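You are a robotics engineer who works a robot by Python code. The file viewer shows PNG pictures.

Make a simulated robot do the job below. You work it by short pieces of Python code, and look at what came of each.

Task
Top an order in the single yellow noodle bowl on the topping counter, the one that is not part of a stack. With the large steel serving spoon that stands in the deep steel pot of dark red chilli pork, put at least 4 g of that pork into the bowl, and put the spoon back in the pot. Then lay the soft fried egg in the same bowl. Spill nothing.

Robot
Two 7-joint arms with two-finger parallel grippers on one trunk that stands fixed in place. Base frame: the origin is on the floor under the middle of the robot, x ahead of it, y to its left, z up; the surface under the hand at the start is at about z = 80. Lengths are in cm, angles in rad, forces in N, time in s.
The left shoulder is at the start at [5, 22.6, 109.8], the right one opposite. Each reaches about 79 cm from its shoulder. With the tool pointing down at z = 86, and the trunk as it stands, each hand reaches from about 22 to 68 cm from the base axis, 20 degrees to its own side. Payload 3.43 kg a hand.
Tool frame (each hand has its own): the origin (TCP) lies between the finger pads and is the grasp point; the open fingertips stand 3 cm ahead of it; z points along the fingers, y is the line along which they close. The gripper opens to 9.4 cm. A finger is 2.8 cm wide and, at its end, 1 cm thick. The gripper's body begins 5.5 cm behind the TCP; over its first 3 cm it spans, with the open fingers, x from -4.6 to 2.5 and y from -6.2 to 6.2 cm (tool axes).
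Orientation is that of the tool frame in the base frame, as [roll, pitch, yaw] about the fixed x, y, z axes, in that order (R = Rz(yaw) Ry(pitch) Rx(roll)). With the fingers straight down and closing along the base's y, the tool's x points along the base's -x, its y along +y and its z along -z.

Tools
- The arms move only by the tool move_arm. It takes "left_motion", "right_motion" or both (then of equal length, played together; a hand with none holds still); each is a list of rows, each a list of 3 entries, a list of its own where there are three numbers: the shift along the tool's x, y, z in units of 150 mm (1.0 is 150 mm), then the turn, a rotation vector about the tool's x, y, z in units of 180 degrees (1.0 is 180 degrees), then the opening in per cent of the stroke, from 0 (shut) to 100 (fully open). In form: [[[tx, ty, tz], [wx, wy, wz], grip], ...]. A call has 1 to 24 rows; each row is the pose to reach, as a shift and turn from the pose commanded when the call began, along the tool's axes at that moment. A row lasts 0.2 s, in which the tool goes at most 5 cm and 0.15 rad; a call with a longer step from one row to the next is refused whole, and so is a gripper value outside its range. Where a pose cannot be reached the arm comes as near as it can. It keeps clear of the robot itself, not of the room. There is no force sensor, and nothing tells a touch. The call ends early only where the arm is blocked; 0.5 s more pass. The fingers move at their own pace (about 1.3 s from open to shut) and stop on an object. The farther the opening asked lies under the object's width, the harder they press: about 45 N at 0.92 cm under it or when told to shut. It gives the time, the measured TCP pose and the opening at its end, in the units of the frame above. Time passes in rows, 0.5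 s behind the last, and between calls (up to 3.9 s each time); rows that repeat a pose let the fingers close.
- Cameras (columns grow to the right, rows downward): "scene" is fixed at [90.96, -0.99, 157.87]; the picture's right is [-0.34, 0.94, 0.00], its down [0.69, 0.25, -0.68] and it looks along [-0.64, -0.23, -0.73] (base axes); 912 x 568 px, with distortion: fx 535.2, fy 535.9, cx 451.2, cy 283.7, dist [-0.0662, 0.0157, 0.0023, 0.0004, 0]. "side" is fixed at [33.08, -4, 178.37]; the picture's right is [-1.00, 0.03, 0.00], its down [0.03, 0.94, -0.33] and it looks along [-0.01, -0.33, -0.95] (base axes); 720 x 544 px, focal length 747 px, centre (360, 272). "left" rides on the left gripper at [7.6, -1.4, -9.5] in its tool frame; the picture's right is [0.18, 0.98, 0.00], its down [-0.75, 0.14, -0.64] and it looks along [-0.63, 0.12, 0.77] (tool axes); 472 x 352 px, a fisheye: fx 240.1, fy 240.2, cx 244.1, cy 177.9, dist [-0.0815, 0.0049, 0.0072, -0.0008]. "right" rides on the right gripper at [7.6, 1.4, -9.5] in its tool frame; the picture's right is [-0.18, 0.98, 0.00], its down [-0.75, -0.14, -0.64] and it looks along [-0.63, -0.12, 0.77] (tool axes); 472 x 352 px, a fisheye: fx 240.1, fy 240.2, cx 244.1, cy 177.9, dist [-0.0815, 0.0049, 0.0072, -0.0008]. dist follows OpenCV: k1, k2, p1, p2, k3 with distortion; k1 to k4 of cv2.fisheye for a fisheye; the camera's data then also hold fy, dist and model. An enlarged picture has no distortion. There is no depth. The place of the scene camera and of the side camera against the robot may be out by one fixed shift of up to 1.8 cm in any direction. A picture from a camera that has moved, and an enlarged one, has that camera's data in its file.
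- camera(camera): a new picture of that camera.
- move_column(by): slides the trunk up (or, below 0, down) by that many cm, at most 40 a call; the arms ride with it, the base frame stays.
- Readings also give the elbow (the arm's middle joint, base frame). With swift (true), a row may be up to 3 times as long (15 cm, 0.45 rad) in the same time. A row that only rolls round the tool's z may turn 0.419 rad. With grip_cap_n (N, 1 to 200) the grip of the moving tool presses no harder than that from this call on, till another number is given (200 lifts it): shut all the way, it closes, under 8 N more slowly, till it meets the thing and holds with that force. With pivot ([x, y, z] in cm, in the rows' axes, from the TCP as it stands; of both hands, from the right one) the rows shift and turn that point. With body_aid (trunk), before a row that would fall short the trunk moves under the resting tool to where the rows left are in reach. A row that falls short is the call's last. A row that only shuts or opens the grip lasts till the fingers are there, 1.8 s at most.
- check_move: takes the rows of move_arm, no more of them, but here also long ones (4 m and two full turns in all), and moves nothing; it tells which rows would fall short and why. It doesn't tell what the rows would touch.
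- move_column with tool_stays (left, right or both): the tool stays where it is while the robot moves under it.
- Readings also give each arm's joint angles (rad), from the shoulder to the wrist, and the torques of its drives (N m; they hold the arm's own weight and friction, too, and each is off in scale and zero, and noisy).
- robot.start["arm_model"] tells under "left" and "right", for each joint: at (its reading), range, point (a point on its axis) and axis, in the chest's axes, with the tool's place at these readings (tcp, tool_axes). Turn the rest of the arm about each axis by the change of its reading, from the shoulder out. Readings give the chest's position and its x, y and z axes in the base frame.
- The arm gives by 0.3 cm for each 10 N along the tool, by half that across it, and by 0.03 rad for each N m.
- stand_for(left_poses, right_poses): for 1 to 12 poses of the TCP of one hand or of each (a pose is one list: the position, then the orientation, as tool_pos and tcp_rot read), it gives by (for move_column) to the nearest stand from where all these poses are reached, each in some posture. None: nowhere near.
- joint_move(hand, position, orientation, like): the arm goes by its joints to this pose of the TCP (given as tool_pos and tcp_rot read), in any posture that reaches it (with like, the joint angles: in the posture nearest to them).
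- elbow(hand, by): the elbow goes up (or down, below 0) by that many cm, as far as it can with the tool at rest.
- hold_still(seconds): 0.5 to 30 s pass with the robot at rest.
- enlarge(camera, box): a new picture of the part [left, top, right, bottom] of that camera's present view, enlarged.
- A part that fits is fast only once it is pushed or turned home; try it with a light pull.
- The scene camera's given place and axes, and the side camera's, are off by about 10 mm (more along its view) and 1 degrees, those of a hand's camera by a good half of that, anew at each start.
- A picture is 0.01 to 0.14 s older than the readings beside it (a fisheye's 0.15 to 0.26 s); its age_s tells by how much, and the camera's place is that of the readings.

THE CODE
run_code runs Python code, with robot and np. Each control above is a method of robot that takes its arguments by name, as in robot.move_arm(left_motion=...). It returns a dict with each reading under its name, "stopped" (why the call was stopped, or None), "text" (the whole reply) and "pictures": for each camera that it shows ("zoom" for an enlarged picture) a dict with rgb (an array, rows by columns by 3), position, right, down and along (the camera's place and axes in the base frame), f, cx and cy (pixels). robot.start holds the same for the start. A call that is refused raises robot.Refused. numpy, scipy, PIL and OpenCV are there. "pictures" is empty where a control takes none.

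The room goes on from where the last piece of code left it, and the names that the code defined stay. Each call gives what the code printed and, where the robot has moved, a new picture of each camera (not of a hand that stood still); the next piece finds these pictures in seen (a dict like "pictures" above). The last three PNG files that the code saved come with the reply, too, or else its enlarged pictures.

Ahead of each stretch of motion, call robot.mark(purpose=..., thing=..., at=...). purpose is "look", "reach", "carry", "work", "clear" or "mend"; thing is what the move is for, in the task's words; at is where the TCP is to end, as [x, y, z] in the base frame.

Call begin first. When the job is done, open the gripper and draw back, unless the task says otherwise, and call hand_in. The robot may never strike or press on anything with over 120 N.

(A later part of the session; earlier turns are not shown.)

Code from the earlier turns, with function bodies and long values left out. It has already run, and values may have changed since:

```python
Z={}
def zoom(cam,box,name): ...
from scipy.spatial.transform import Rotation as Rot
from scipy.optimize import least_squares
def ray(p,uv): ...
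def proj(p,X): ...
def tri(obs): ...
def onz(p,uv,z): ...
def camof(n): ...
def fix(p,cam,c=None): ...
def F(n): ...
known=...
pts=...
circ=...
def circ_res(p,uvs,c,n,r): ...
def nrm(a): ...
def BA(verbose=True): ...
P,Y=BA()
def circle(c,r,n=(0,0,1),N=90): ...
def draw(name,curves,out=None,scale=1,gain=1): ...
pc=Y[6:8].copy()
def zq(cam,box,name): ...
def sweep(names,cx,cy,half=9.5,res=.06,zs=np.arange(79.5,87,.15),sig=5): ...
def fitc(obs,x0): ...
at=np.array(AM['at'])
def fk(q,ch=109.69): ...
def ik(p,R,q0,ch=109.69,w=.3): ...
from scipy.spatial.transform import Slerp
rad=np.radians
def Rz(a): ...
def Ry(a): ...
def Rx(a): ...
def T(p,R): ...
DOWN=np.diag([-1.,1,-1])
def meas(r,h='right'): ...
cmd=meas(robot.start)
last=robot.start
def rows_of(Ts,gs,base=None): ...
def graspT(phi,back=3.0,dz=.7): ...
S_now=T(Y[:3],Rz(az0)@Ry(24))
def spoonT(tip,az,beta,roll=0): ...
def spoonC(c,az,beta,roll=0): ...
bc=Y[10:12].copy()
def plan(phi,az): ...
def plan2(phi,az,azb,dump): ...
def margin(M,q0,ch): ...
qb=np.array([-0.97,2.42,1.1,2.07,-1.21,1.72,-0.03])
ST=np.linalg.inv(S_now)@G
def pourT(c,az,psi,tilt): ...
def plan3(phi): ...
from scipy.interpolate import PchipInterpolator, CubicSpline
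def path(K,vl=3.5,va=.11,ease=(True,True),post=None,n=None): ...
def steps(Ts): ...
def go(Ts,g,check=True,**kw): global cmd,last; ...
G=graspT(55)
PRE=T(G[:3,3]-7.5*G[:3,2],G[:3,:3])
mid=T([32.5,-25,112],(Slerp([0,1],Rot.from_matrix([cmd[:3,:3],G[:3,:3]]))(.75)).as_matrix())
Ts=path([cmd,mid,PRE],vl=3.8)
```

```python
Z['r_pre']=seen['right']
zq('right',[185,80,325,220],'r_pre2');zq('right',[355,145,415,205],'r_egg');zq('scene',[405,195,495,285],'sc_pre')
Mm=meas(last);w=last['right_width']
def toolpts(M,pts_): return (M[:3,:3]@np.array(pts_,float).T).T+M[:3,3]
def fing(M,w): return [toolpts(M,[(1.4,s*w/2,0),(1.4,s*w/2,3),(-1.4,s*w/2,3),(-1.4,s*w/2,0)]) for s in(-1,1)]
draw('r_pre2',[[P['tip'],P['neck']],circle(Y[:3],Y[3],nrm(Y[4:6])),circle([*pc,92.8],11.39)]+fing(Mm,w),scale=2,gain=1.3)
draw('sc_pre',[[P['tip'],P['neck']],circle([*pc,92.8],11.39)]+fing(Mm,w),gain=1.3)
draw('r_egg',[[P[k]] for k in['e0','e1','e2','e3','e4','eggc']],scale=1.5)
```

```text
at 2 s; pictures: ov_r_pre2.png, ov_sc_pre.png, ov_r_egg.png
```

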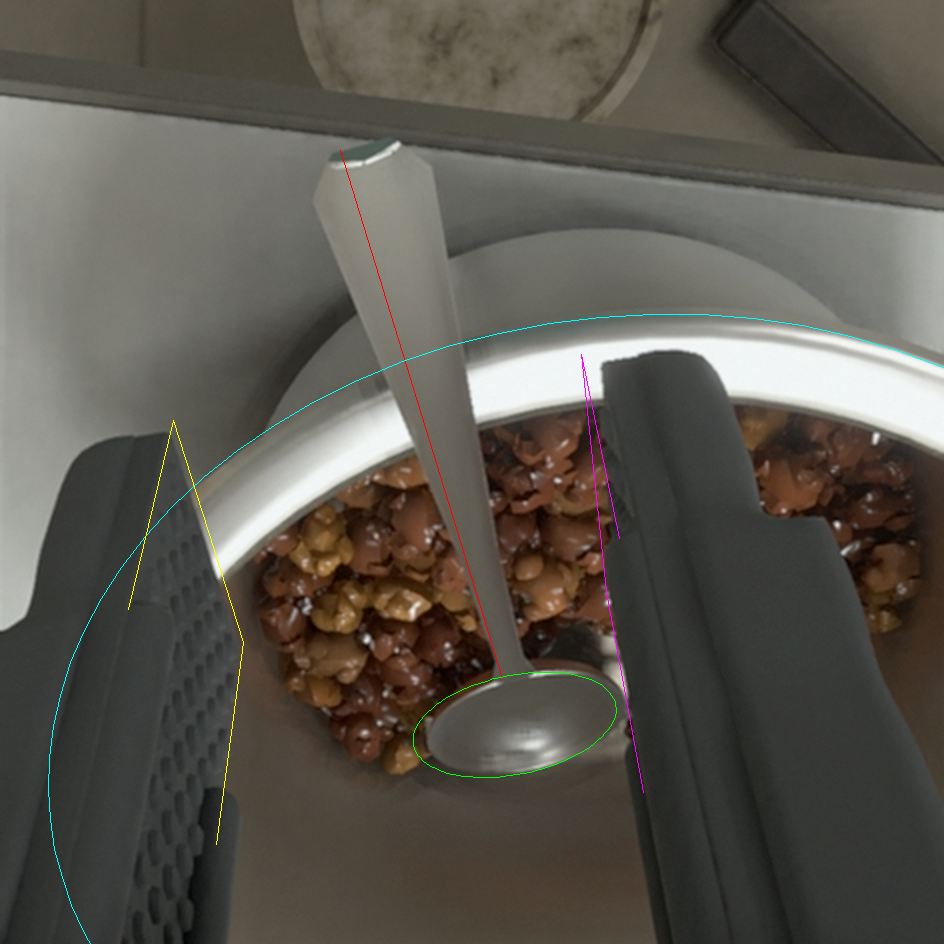

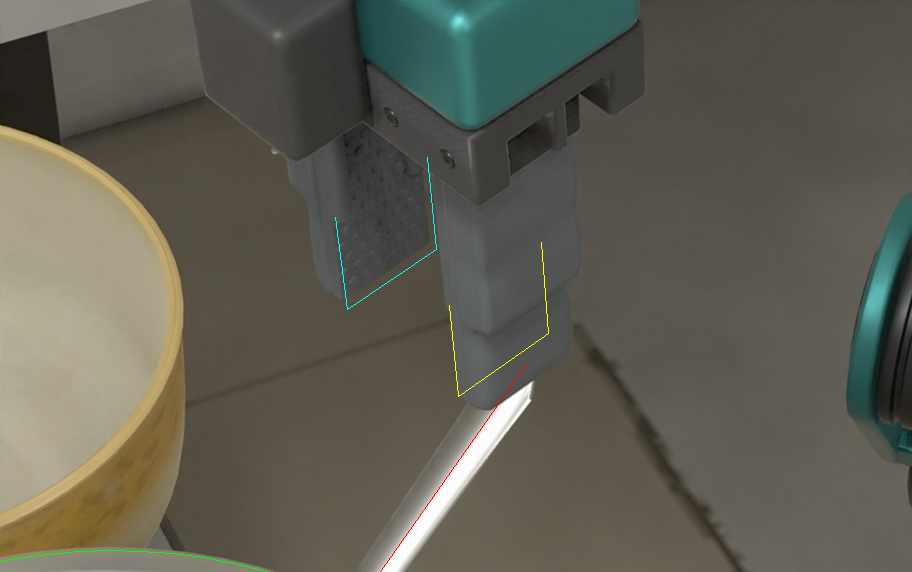

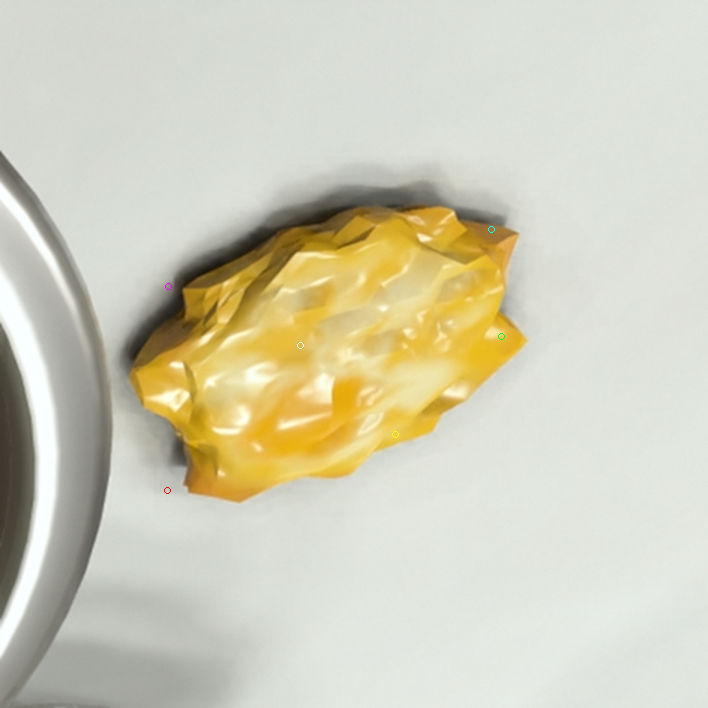

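```python
pts['tip'].append(('r_pre2',(183,76.5)));pts['neck'].append(('r_pre2',(257,337)));pts['c2'].append(('r_pre2',(201,377)))
for k,uv in {'e0':(238,500),'e1':(526,341),'e2':(518,234),'e3':(434,431),'e4':(184,289)}.items():
    if k!='e0': pts[k].append(('r_egg',(uv[0]/1.5,uv[1]/1.5)))
circ['spoon']['r_pre2']=[(u/2,v/2) for u,v in [(426,730),(450,695),(500,675),(560,671),(605,683),(625,710),(600,748),(550,770),(490,775),(440,758)]]
circ['pot']['r_pre2']=[(u/2,v/2) for u,v in [(200,485),(300,415),(380,372),(500,335),(660,318),(800,330),(930,368)]]
known.append(('r_pre2',(193,198),tuple(toolpts(Mm,[(1.3,0,2.9)])[0])))
known.append(('sc_pre',(342,299),tuple(toolpts(Mm,[(-1.3,-w/2,2.9)])[0])))
known.append(('sc_pre',(571,350),tuple(toolpts(Mm,[(1.3,w/2+1,2.9)])[0])))
known.append(('sc_pre',(488,409),tuple(toolpts(Mm,[(-1.3,w/2+1,2.9)])[0])))
P,Y=BA()
pc=Y[6:8].copy();bc=Y[10:12].copy()
h=P['neck']-P['tip'];L=np.linalg.norm(h);h/=L
az0=np.degrees(np.arctan2(h[1],h[0]));sl0=np.degrees(np.arcsin(-h[2]));print(L,az0,sl0)
G=graspT(55);print(G[:3,3], (np.linalg.inv(Mm)@G)[:3,3])
draw('r_pre2',[[P['tip'],P['neck']],circle(Y[:3],Y[3],nrm(Y[4:6])),circle([*pc,Y[8]],Y[9])]+fing(Mm,w)+fing(G,1.3),scale=2,gain=1.3)
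```

```text
cost 35.498438513826045 315
scene [ 0.44 -0.8   2.46] [-0.09 -0.62 -0.07]
side [ 0.61 -1.44 -1.12] [-0.88 -0.21  0.21]
left [-0.49  0.43  0.3 ] [ 0.15 -0.07  0.36]
right [-0.25 -0.47 -0.14] [-0.31  0.28 -0.02]
tip [ 32.08 -21.28  98.57] [0.01 0.04 0.05 0.1  0.03]
neck [ 48.19 -29.78  83.66] [0.04 0.03 0.04 0.03 0.06]
c1 [ 47.67 -25.1   84.76] [0.05 0.07 0.08 0.02]
c2 [ 49.58 -34.65  81.93] [0.03 0.06 0.09 0.02 0.02]
c3 [ 43.32 -22.89  84.22] [0.08 0.04 0.1 ]
eggc [ 64.43 -10.43  80.6 ] [0.19 0.29 0.17]
e0 [ 66.74 -14.54  81.  ] [0.01 0.01]
e1 [66.97 -6.59 81.08] [0.03 0.05 0.03]
e2 [64.03 -5.88 80.71] [0.06 0.06 0.04]
e3 [68.12 -9.41 81.43] [0.14 0.13 0.25]
e4 [ 60.84 -12.38  80.69] [0.11 0.07 0.05]
spoon [ 50.63 -31.03  82.38   2.91] [ 0.37 -0.13  0.92] 23.220982121739052 pot [ 47.34 -27.02  92.92  11.42] bowl [ 27.58 -43.5   88.71   9.39]
23.53298020945712 -27.80638442882557 39.2937140017381
[ 34.18 -22.39  97.36] [-0.14  0.03  7.42]
at 2 s; pictures: ov_r_pre2.png
```

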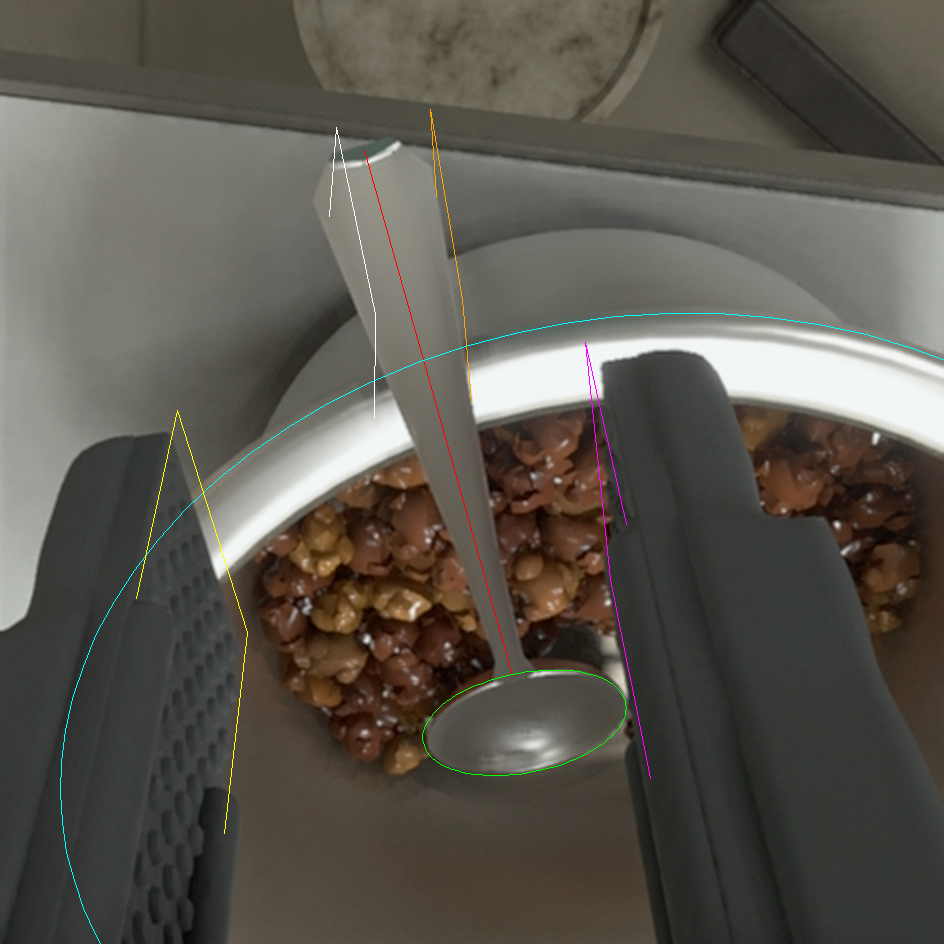

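```python
Gc=G.copy();Gc[:3,3]-=[.05,.12,0]
Ts=path([cmd,Gc],vl=2.6);n=len(Ts)
robot.mark(purpose='reach',thing='large steel serving spoon',at=G[:3,3].tolist())
r=go(Ts+[Gc,Gc],list(np.linspace(42,32,n))+[0,0])
```

```text
7 rows; steps (np.float64(2.315776658989668), 0.0015120280639950127)
t 4.4 stopped None pos [ 34.24 -22.41  97.19] err [ 0.11  0.1  -0.17] deg [ 0.11  0.35 -0.27] w 1.14
 q [-0.527, 2.361, 0.557, 2.178, -0.969, 1.136, -1.787] tau [8.49, 3.24, 4.43, -3.35, 0.07, -0.02, -0.01] chest [0.03, 0.01, 109.69]
at 4 s; pictures: scene, right, side
```

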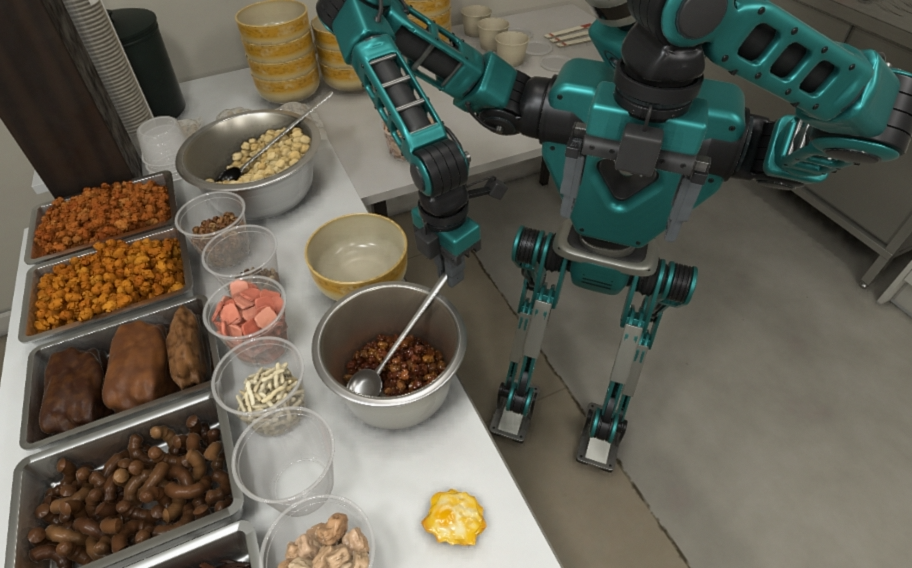

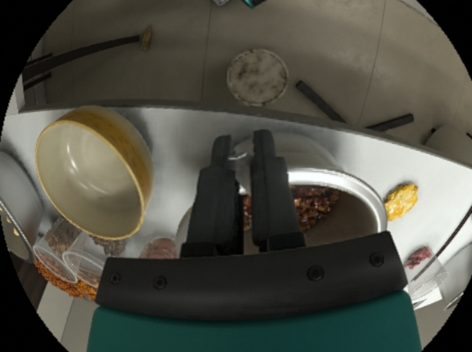

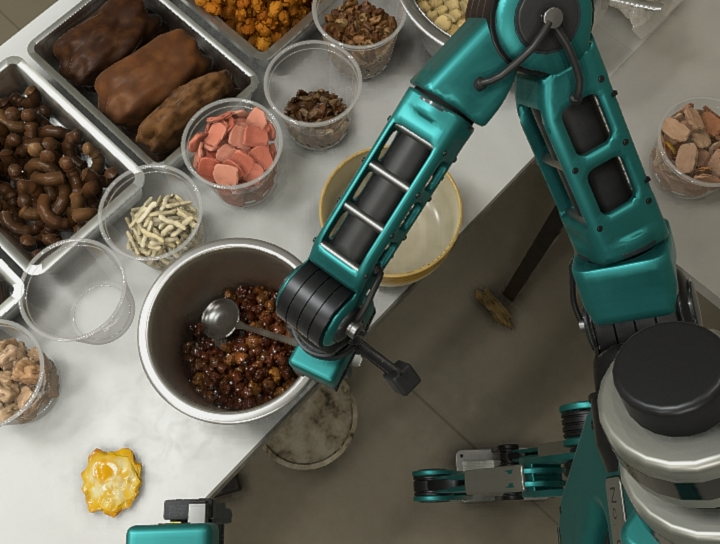

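```python
zq('scene',[335,350,415,410],'sc_sp2');zq('side',[185,285,275,355],'si_sp2');zq('scene',[290,200,490,440],'sc_pot2')
cs=[[P['tip'],P['neck']],circle(Y[:3],Y[3],nrm(Y[4:6])),circle([*pc,Y[8]],Y[9])]
for n in ['sc_sp2','si_sp2','sc_pot2']: draw(n,cs,gain=1.3)
```

```text
at 9 s; pictures: ov_sc_sp2.png, ov_si_sp2.png, ov_sc_pot2.png
```

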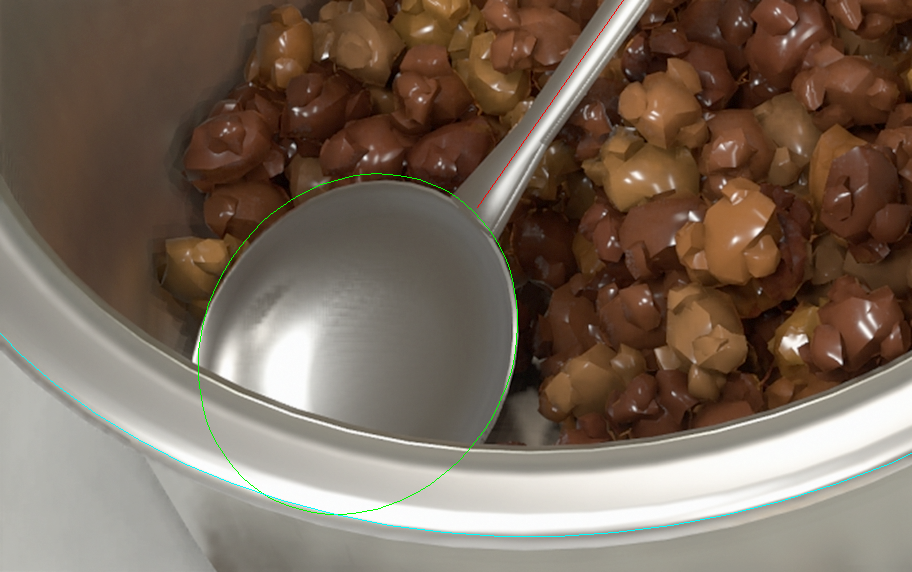

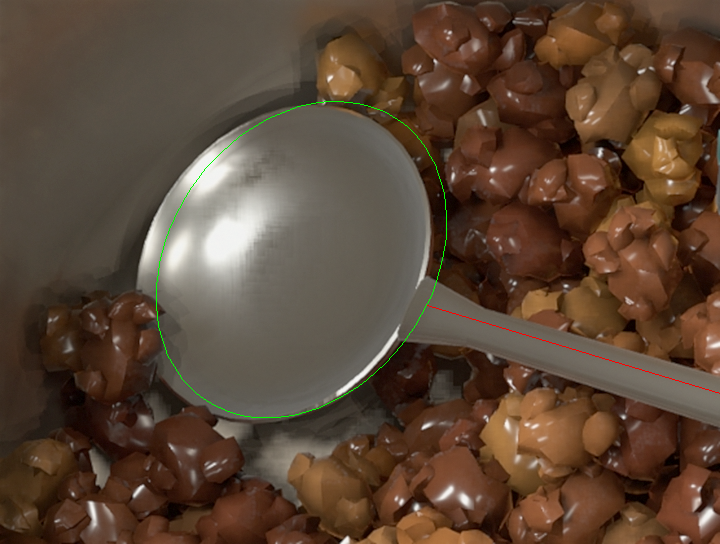

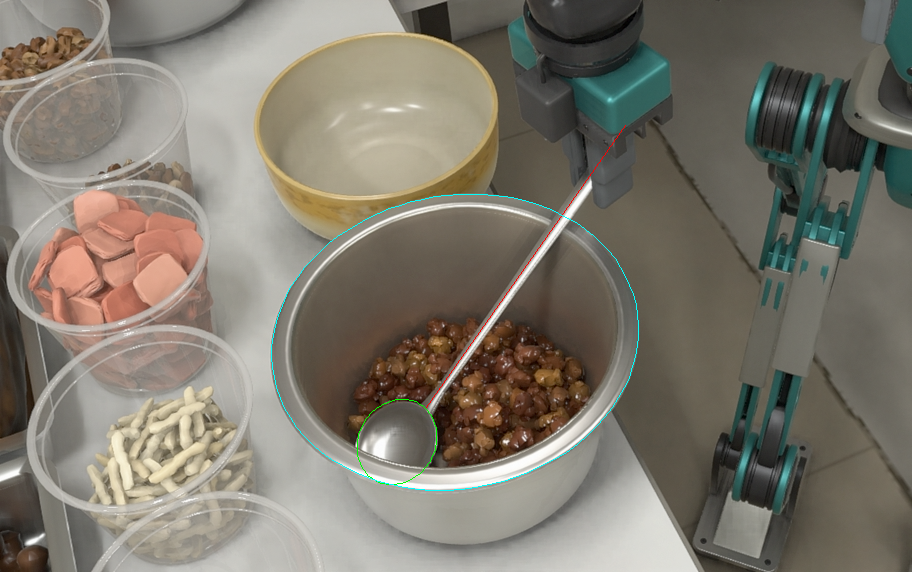

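```python
def fit_spoon(obs,c0,n0,rad_=2.91):
    f=lambda x:np.r_[np.concatenate([circ_res(F(n),u,x[:3],n0_(x),rad_) for n,u in obs.items()])/.03,x[3:]/.3]
    a=np.cross(n0,[0,1,0.]);a/=np.linalg.norm(a);b=np.cross(n0,a)
    def n0_(x):
        n=n0+a*x[3]+b*x[4];return n/np.linalg.norm(n)
    s=least_squares(f,np.r_[c0,0,0]);return s.x[:3],n0_(s.x),np.abs(s.fun).max()*.03
c,n,e=fit_spoon({'si_sp2':[(320,104),(385,125),(420,170),(432,225),(425,280),(398,338),(355,383),(300,412),(250,418),(195,402),(138,285),(150,230),(190,172),(250,122)],'sc_sp2':[(385,180),(455,197),(495,238),(518,305),(512,375),(485,440),(194,360),(208,305),(250,243),(310,197)]},Y[:3],nrm(Y[4:6]))
nk=tri([(F('si_sp2'),(413,309)),(F('sc_sp2'),(475,216))]);print(c,n,e,nk)
def frame_from(c,n,nk):
    x=c-nk;x-=n*(x@n);x/=np.linalg.norm(x);return T(c,np.stack([x,np.cross(n,x),n],1))
Mm=meas(last);hd=nk[0]-toolpts(Mm,[(0,0,.55)])[0];hd/=np.linalg.norm(hd)
S_now=frame_from(c,n,c-hd);ST=np.linalg.inv(S_now)@Mm
print(Rot.from_matrix(S_now[:3,:3]).as_euler('ZYX',degrees=True),'TCP in spoon frame',ST[:3,3])
S_rest=S_now.copy();G_rest=cmd.copy()
hg=toolpts(ST,[(0,0,.55)])[0];nkS=np.array([-2.91,0,0]);hS=(hg-nkS)/np.linalg.norm(hg-nkS);print('handle angle',np.degrees(np.arcsin(hS[2])),hS)
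Dp=1.4;Rc=(2.91**2+Dp**2)/2/Dp
capS=np.array([[r_*np.cos(t),r_*np.sin(t),Rc-Dp-np.sqrt(Rc**2-r_**2)] for r_ in[0,1,1.8,2.4,2.91] for t in np.linspace(0,2*np.pi,24,endpoint=False)])
hanS=np.array([nkS+hS*s+[0,y*(.35+.3*s/23.5),-.25] for s in np.arange(0,23.5,.25) for y in(-1,1)])
finS=toolpts(ST,[(x,y,3) for x in(-1.4,0,1.4) for y in(-1.6,1.6)])
def segd(Pq,prof):
    d=np.full(len(Pq),99.)
    for a,b in zip(prof[:-1],prof[1:]):
        a=np.array(a);b=np.array(b);t=np.clip((Pq-a)@(b-a)/((b-a)@(b-a)),0,1);d=np.minimum(d,np.linalg.norm(Pq-a-t[:,None]*(b-a),axis=1))
    return d
potP=[(0,80.45),(7.2,80.45),(8.2,81.4),(10.1,92.7),(10.6,93.1),(11.4,92.9)];bowlP=[(0,81),(4,81),(7.3,83),(8.8,86),(9.1,88.7),(9.4,88.7)]
def clear(M):
    S=M@np.linalg.inv(ST);out=[]
    for pp in(capS,hanS,finS):
        W=toolpts(S,pp)
        out.append(min(segd(np.c_[np.linalg.norm(W[:,:2]-cc,axis=1),W[:,2]],pr).min() for cc,pr in((pc,potP),(bc,bowlP))))
    return np.array(out),toolpts(S,capS)[:,2].min()
def show(Ts):
    for M in Ts:
        S=M@np.linalg.inv(ST);cl,zm=clear(M)
        print('tip',S[:3,3]+2.91*S[:3,0],'ypr',Rot.from_matrix(S[:3,:3]).as_euler('ZYX',degrees=True).round(0),'clear',cl,'low %.1f'%zm,'tcp',M[:3,3])
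def Scur(): return cmd@np.linalg.inv(ST)
K=[Scur(),spoonT((52.3,-31.3,84.3),-26,26),spoonT((48.5,-28,87),-19,38),spoonT((43.4,-25.0,86.6),-12,54)]
Ts=path(K,vl=2.2,va=.09,post=ST);show(Ts)
```

```text
[ 50.85 -30.9   82.65] [ 0.34 -0.12  0.93] 0.08131490472153143 (array([ 48.42, -29.7 ,  83.77]), array([0., 0.]))
[-26.27  21.34  -2.39] TCP in spoon frame [-22.66  -0.02   6.76]
handle angle 17.655931410272316 [-0.95 -0.    0.3 ]
tip [ 53.06 -32.11  82.54] ypr [-27.  22.  -2.] clear [0.57 1.19 2.72] low 82.1 tcp [ 34.22 -22.51  98.44]
tip [ 52.59 -31.6   83.79] ypr [-26.  25.  -0.] clear [1.46 2.54 4.77] low 83.4 tcp [ 34.29 -22.55 100.62]
tip [ 51.7  -30.7   85.09] ypr [-25.  28.   0.] clear [2.87 3.75 7.29] low 84.8 tcp [ 34.21 -22.56 103.19]
tip [ 50.41 -29.52  86.27] ypr [-23.  32.   0.] clear [4.6  4.37 9.81] low 86.1 tcp [ 33.8  -22.66 105.68]
tip [ 48.98 -28.35  86.96] ypr [-20.  37.   0.] clear [ 5.73  4.37 11.78] low 86.8 tcp [ 33.43 -22.79 107.62]
tip [ 47.65 -27.41  86.94] ypr [-18.  41.  -0.] clear [ 5.51  3.9  12.92] low 86.9 tcp [ 33.37 -22.87 108.74]
tip [ 46.3  -26.54  86.84] ypr [-16.  45.  -0.] clear [ 4.35  3.25 13.87] low 86.8 tcp [ 33.46 -22.95 109.68]
tip [ 44.94 -25.76  86.73] ypr [-14.  49.   0.] clear [ 3.06  2.45 14.69] low 86.7 tcp [ 33.68 -23.   110.51]
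tip [ 43.9  -25.23  86.64] ypr [-13.  52.   0.] clear [ 2.09  1.8  15.21] low 86.6 tcp [ 33.92 -23.03 111.03]
tip [ 43.41 -25.    86.59] ypr [-12.  54.  -0.] clear [ 1.64  1.49 15.43] low 86.6 tcp [ 34.05 -23.04 111.26]
at 9 s; pictures: none, as the robot has not moved
```

```python
robot.mark(purpose='carry',thing='large steel serving spoon to the chilli pork',at=Ts[-1][:3,3].tolist())
r=go(Ts,0)
def spooncurves(M=None):
    S=(meas(last) if M is None else M)@np.linalg.inv(ST)
    return [circle(S[:3,3],2.91,S[:3,2]),toolpts(S,[nkS,nkS+hS*20]),circle([*pc,Y[8]],Y[9])]
zq('scene',[310,230,490,420],'sc_a');zq('side',[135,235,345,425],'si_a')
for n in['sc_a','si_a']: draw(n,spooncurves(),gain=1.3)
```

```text
10 rows; steps (np.float64(2.575931438687023), 0.08737161135369204)
t 11.0 stopped None pos [ 34.04 -22.96 111.23] err [-0.01  0.08 -0.03] deg [ 0.13 -0.1  -0.12] w 1.19
 q [-0.625, 2.429, 0.754, 1.644, -0.401, 1.874, -2.231] tau [10.38, 3.44, 4.8, -3.3, 0.48, 0.3, 0.03] chest [0.03, 0.01, 109.69]
at 11 s; pictures: scene, right, side, ov_sc_a.png, ov_si_a.png
```

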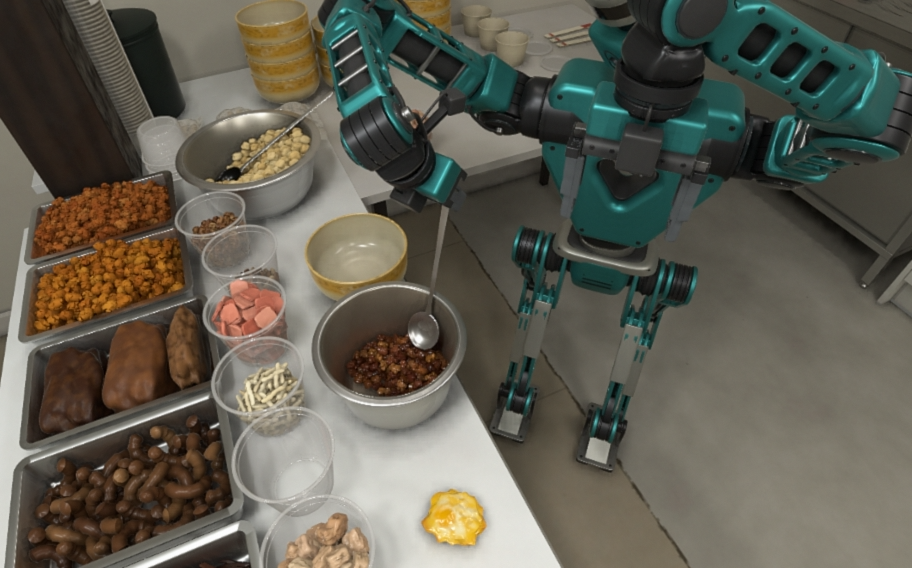

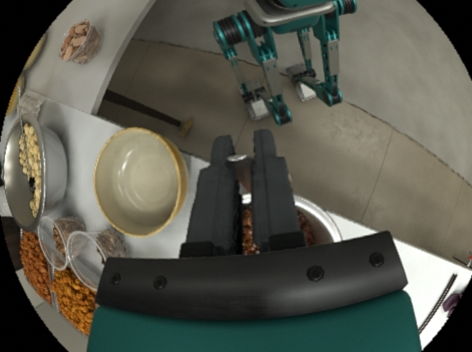

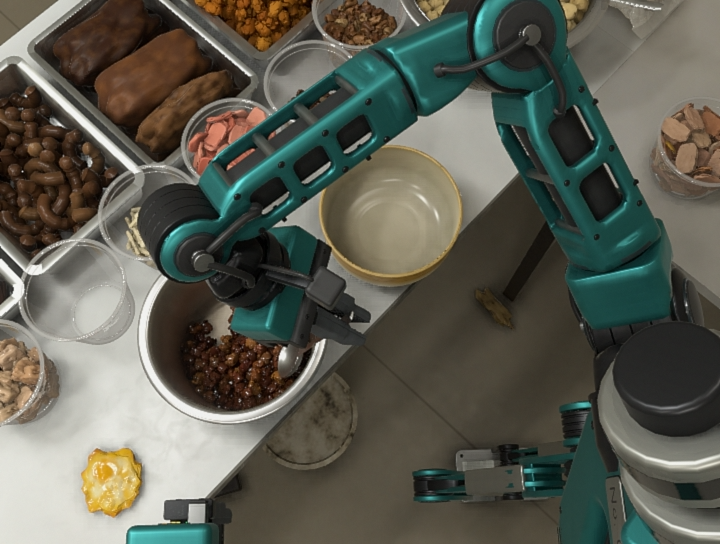

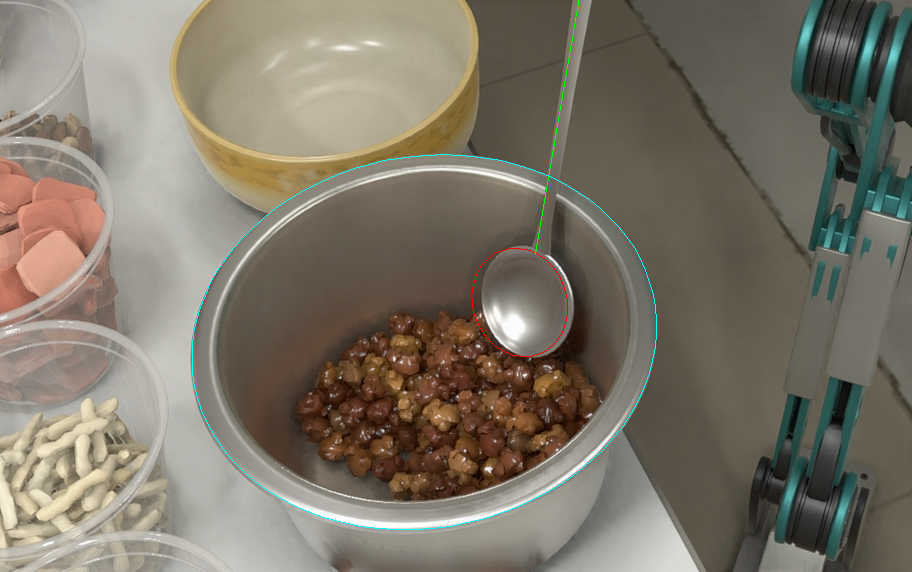

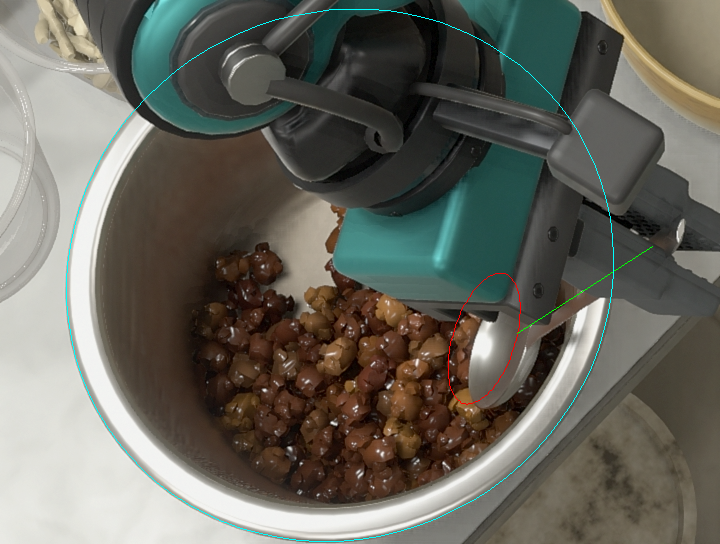

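```python
zq('scene',[395,300,455,360],'sc_b');zq('side',[260,325,325,390],'si_b');zq('right',[205,125,285,205],'r_b')
for n in['sc_b','si_b','r_b']: draw(n,spooncurves(),gain=1.3)
```

```text
at 15 s; pictures: ov_sc_b.png, ov_si_b.png, ov_r_b.png
```

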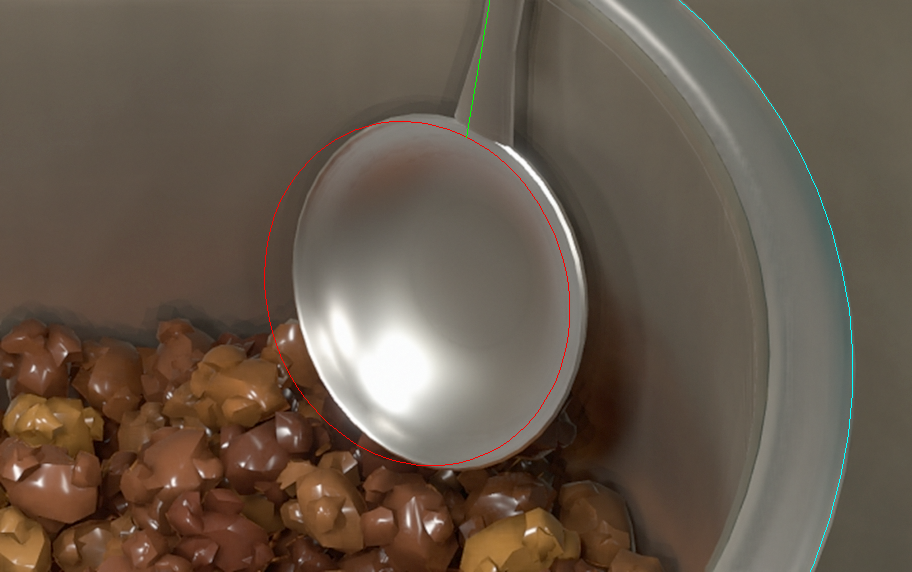

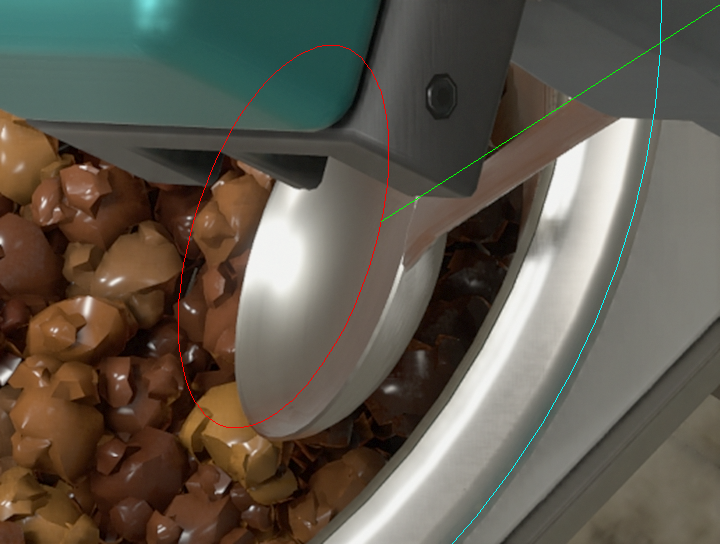

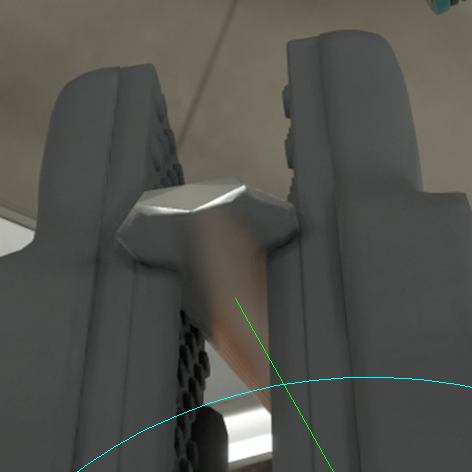

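```python
Mm=meas(last);S=Mm@np.linalg.inv(ST)
c,n,e=fit_spoon({'sc_b':[(420,114),(370,128),(325,168),(299,225),(294,280),(312,360),(360,430),(420,463),(480,466),(540,432),(576,370),(586,300),(570,225),(525,160)],'si_b':[(272,185),(250,240),(236,310),(235,370),(248,418),(275,436),(315,415),(360,358),(398,280),(414,205)]},S[:3,3],S[:3,2])
nk=tri([(F('sc_b'),(483,132)),(F('si_b'),(410,232))]);print(c,n,e,nk,'was',S[:3,3],S[:3,2],toolpts(S,[nkS]))
hd=nk[0]-toolpts(Mm,[(0,0,.55)])[0];hd/=np.linalg.norm(hd)
S=frame_from(c,n,c-hd);ST_old=ST.copy();ST=np.linalg.inv(S)@Mm
print(Rot.from_matrix(S[:3,:3]).as_euler('ZYX',degrees=True),'TCP in spoon frame',ST[:3,3],Rot.from_matrix(ST[:3,:3]@DOWN).as_euler('ZYX',degrees=True),Rot.from_matrix(ST_old[:3,:3]@DOWN).as_euler('ZYX',degrees=True))
def upd():
    global hS,hanS,finS
    hg=toolpts(ST,[(0,0,.55)])[0];hS=(hg-nkS)/np.linalg.norm(hg-nkS);print('handle angle',np.degrees(np.arcsin(hS[2])),hS)
    hanS=np.array([nkS+hS*s+[0,y*(.35+.3*s/23.5),-.25] for s in np.arange(0,23.5,.25) for y in(-1,1)])
    finS=toolpts(ST,[(x,y,3) for x in(-1.4,0,1.4) for y in(-1.6,1.6)])
upd()
for n in['sc_b','si_b']: draw(n,spooncurves(),gain=1.3)
```

```text
[ 41.17 -24.47  88.31] [ 0.82 -0.21  0.53] 0.14635920407195524 (array([ 39.69, -24.1 ,  91.02]), array([0., 0.])) was [ 41.76 -24.57  88.93] [ 0.79 -0.17  0.59] [[ 40.08 -24.21  91.29]]
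[-12.75  57.96   1.29] TCP in spoon frame [-23.3    0.03   5.99] [ -0.83 -20.72   0.81] [ -2.03 -16.62   2.88]
handle angle 15.175387798053393 [-0.97  0.    0.26]
at 15 s; pictures: ov_sc_b.png, ov_si_b.png
```

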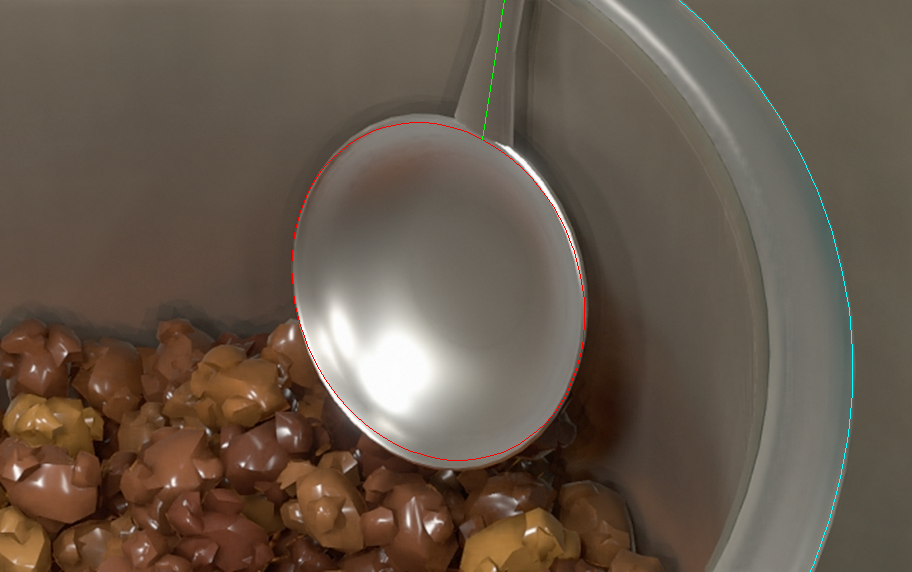

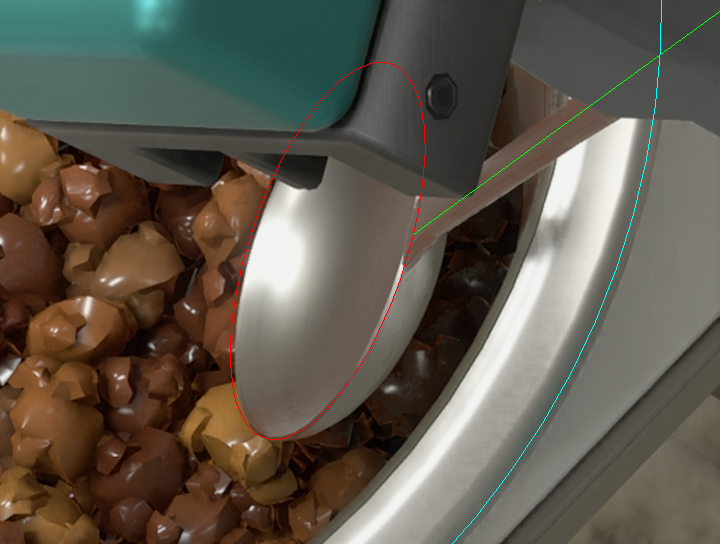

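```python
def spoonT(tip,az,beta,roll=0):
    R=Rz(az)@Ry(beta)@Rx(roll);return T(np.array(tip)-3.0*R[:,0],R)
def spoonC(c,az,beta,roll=0): return T(np.array(c),Rz(az)@Ry(beta)@Rx(roll))
K=[Scur()]+[spoonT(p,a,b) for p,a,b in [((43.7,-25.0,83.6),-12,57),((45.5,-25.2,81.75),-12,52),((48,-25.4,81.25),-12,43.5),((51,-25.6,81.3),-14,34.5),((53.3,-25.9,81.95),-17,27),((54.5,-26.3,83.8),-22,20),((54.7,-27,86.3),-28,12),((54.6,-27.9,89.2),-34,3)]]
Ts=path(K,vl=1.1,va=.09,post=ST);show(Ts);print(len(Ts));print(robot.check_move(right_motion=rows_of(Ts,[0]*len(Ts)))['text'])
```

```text
tip [ 42.76 -24.9   85.48] ypr [-13.  58.   1.] clear [ 1.11  0.99 15.04] low 85.5 tcp [ 34.16 -23.04 110.88]
tip [ 43.08 -24.93  84.72] ypr [-12.  58.   0.] clear [ 1.25  1.02 14.21] low 84.7 tcp [ 34.36 -23.04 110.08]
tip [ 43.59 -24.98  83.77] ypr [-12.  57.   0.] clear [ 1.52  1.1  13.12] low 83.8 tcp [ 34.59 -23.04 109.03]
tip [ 44.23 -25.06  82.86] ypr [-12.  56.   0.] clear [ 1.86  1.15 11.97] low 82.9 tcp [ 34.63 -22.99 107.88]
tip [ 45.03 -25.15  82.07] ypr [-12.  53.   0.] clear [ 1.62  1.1  10.78] low 82.1 tcp [ 34.41 -22.86 106.65]
tip [ 46.01 -25.24  81.61] ypr [-12.  50.  -0.] clear [1.16 1.09 9.76] low 81.6 tcp [ 34.1  -22.68 105.58]
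tip [ 47.22 -25.34  81.37] ypr [-12.  46.  -0.] clear [0.92 0.99 8.69] low 81.4 tcp [ 33.6  -22.42 104.36]
tip [ 48.43 -25.41  81.29] ypr [-12.  42.  -0.] clear [0.79 0.9  7.74] low 81.2 tcp [ 33.3  -22.14 103.27]
tip [ 49.62 -25.48  81.27] ypr [-13.  38.  -0.] clear [0.72 0.82 6.82] low 81.2 tcp [ 33.24 -21.72 102.25]
tip [ 50.8  -25.57  81.34] ypr [-14.  35.  -0.] clear [0.75 0.69 5.93] low 81.2 tcp [ 33.27 -21.2  101.24]
tip [ 52.03 -25.7   81.57] ypr [-15.  31.   0.] clear [0.89 0.54 5.09] low 81.3 tcp [ 33.39 -20.63 100.26]
tip [ 53.14 -25.86  81.95] ypr [-17.  27.  -0.] clear [1.18 0.29 4.39] low 81.6 tcp [ 33.51 -19.89  99.32]
tip [ 53.99 -26.06  82.8 ] ypr [-19.  23.   0.] clear [1.15 0.08 4.17] low 82.4 tcp [ 33.56 -18.84  98.7 ]
tip [ 54.45 -26.31  84.02] ypr [-22.  19.  -0.] clear [0.94 0.01 4.45] low 83.5 tcp [ 33.45 -17.59  98.35]
tip [ 54.6  -26.66  85.28] ypr [-26.  15.   0.] clear [1.03 0.   4.89] low 84.6 tcp [ 33.23 -16.39  97.95]
tip [ 54.62 -27.03  86.57] ypr [-29.  11.  -0.] clear [1.23 0.   5.34] low 85.7 tcp [ 33.08 -15.27  97.54]
tip [ 54.58 -27.41  87.83] ypr [-31.   7.  -0.] clear [1.47 0.02 5.72] low 86.8 tcp [ 33.02 -14.29  97.08]
tip [ 54.55 -27.71  88.77] ypr [-33.   4.   0.] clear [1.66 0.   5.94] low 87.6 tcp [ 33.07 -13.64  96.73]
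tip [ 54.53 -27.85  89.2 ] ypr [-34.   3.  -0.] clear [1.74 0.01 6.02] low 88.0 tcp [ 33.11 -13.37  96.56]
19
every row is in reach
at 19 s; pictures: scene, side
```

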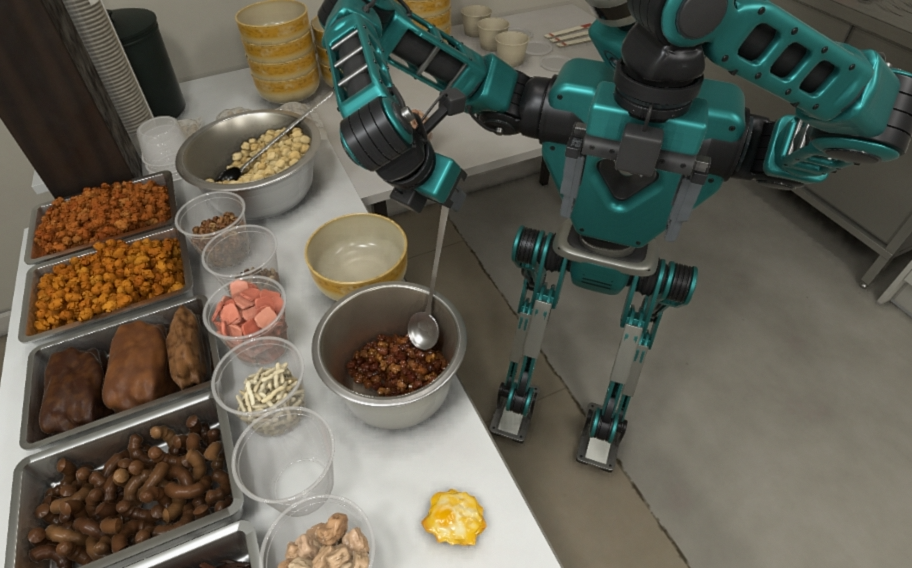

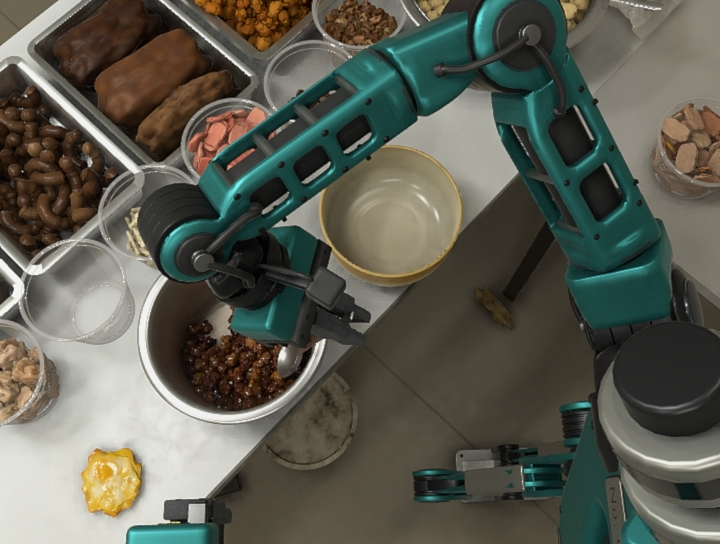

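```python
K=[Scur()]+[spoonT(p,a,b) for p,a,b in [((43.7,-25.0,83.6),-12,57),((45.5,-25.2,81.85),-12,52),((48.2,-25.4,81.35),-12,43.5)]]
Ts=path(K,vl=1.1,va=.09,post=ST,ease=(True,False))
robot.mark(purpose='work',thing='scoop chilli pork with the spoon',at=Ts[-1][:3,3].tolist())
r=go(Ts,0)
zq('scene',[310,270,490,420],'sc_a');zq('side',[165,275,335,420],'si_a')
for n in['sc_a','si_a']: draw(n,spooncurves(),gain=1.3)
```

```text
8 rows; steps (np.float64(1.2085723184275665), 0.06969096270079932)
t 21.3 stopped None pos [ 33.66 -22.12 104.03] err [0.08 0.14 0.23] deg [-0.17  0.26  0.08] w 1.23
 q [-0.606, 2.368, 0.719, 1.915, -0.648, 1.545, -2.185] tau [8.7, 2.72, 4.5, -3.93, -0.09, -0.38, -0.09] chest [0.01, 0.01, 109.7]
at 21 s; pictures: scene, right, side, ov_sc_a.png, ov_si_a.png
```

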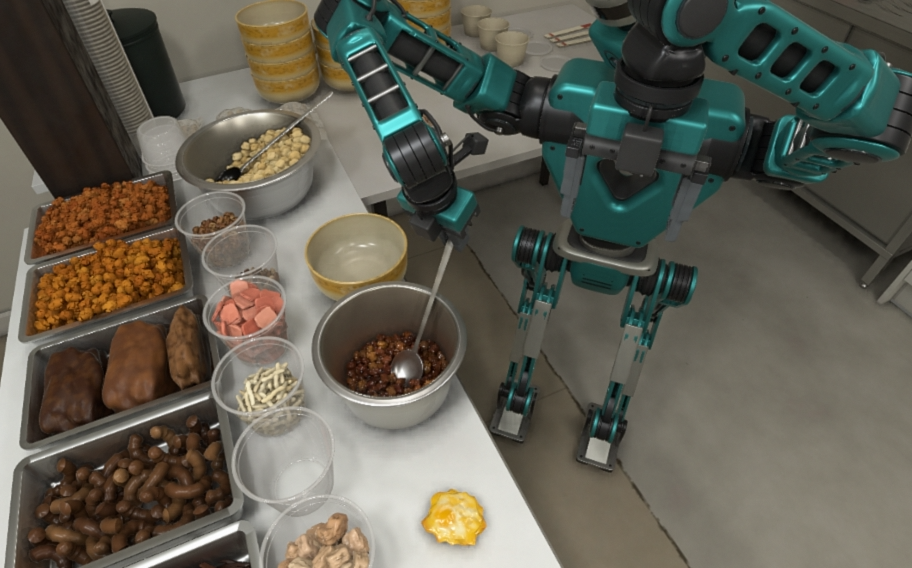

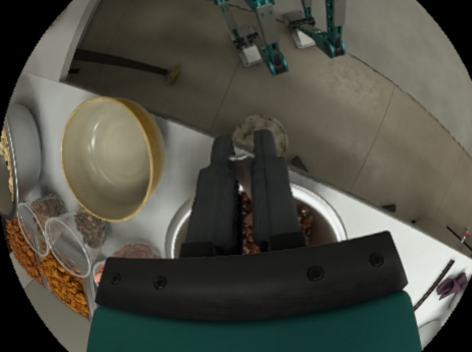

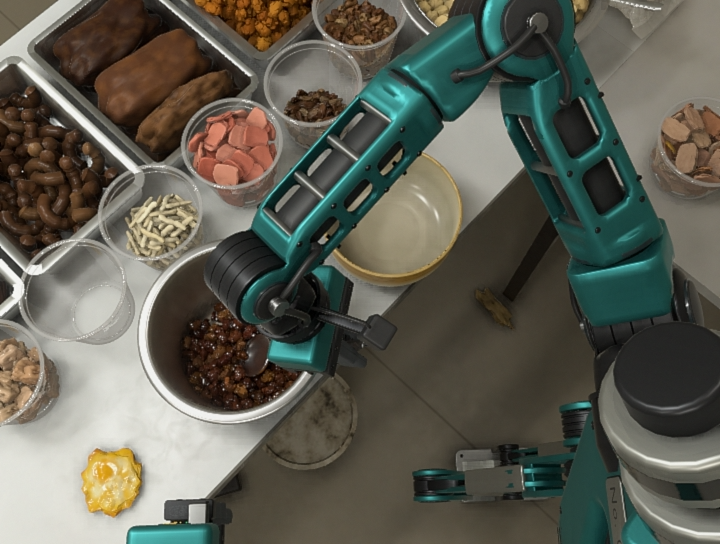

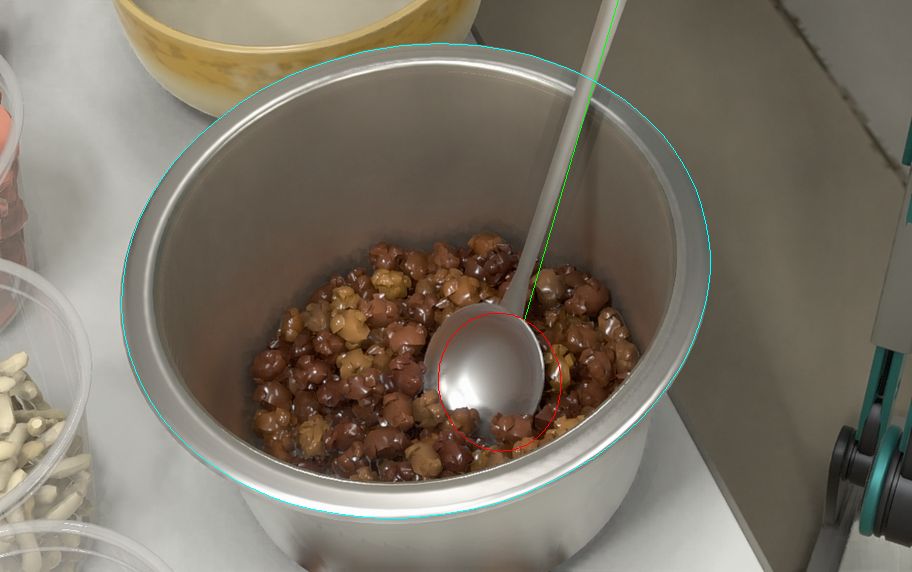

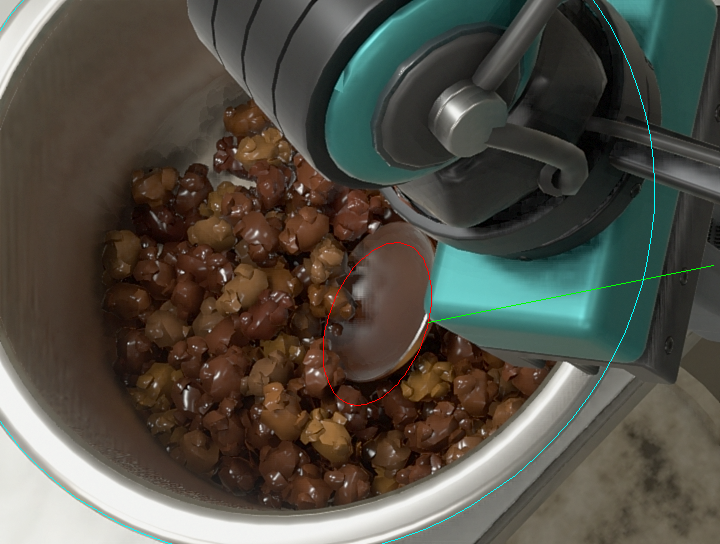

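```python
zq('scene',[375,335,440,395],'sc_b');zq('side',[225,320,290,385],'si_b');zq('right',[205,125,285,205],'r_b2')
for n in['sc_b','si_b','r_b2']: draw(n,spooncurves(),gain=1.3)
```

```text
at 26 s; pictures: ov_sc_b.png, ov_si_b.png, ov_r_b2.png
```

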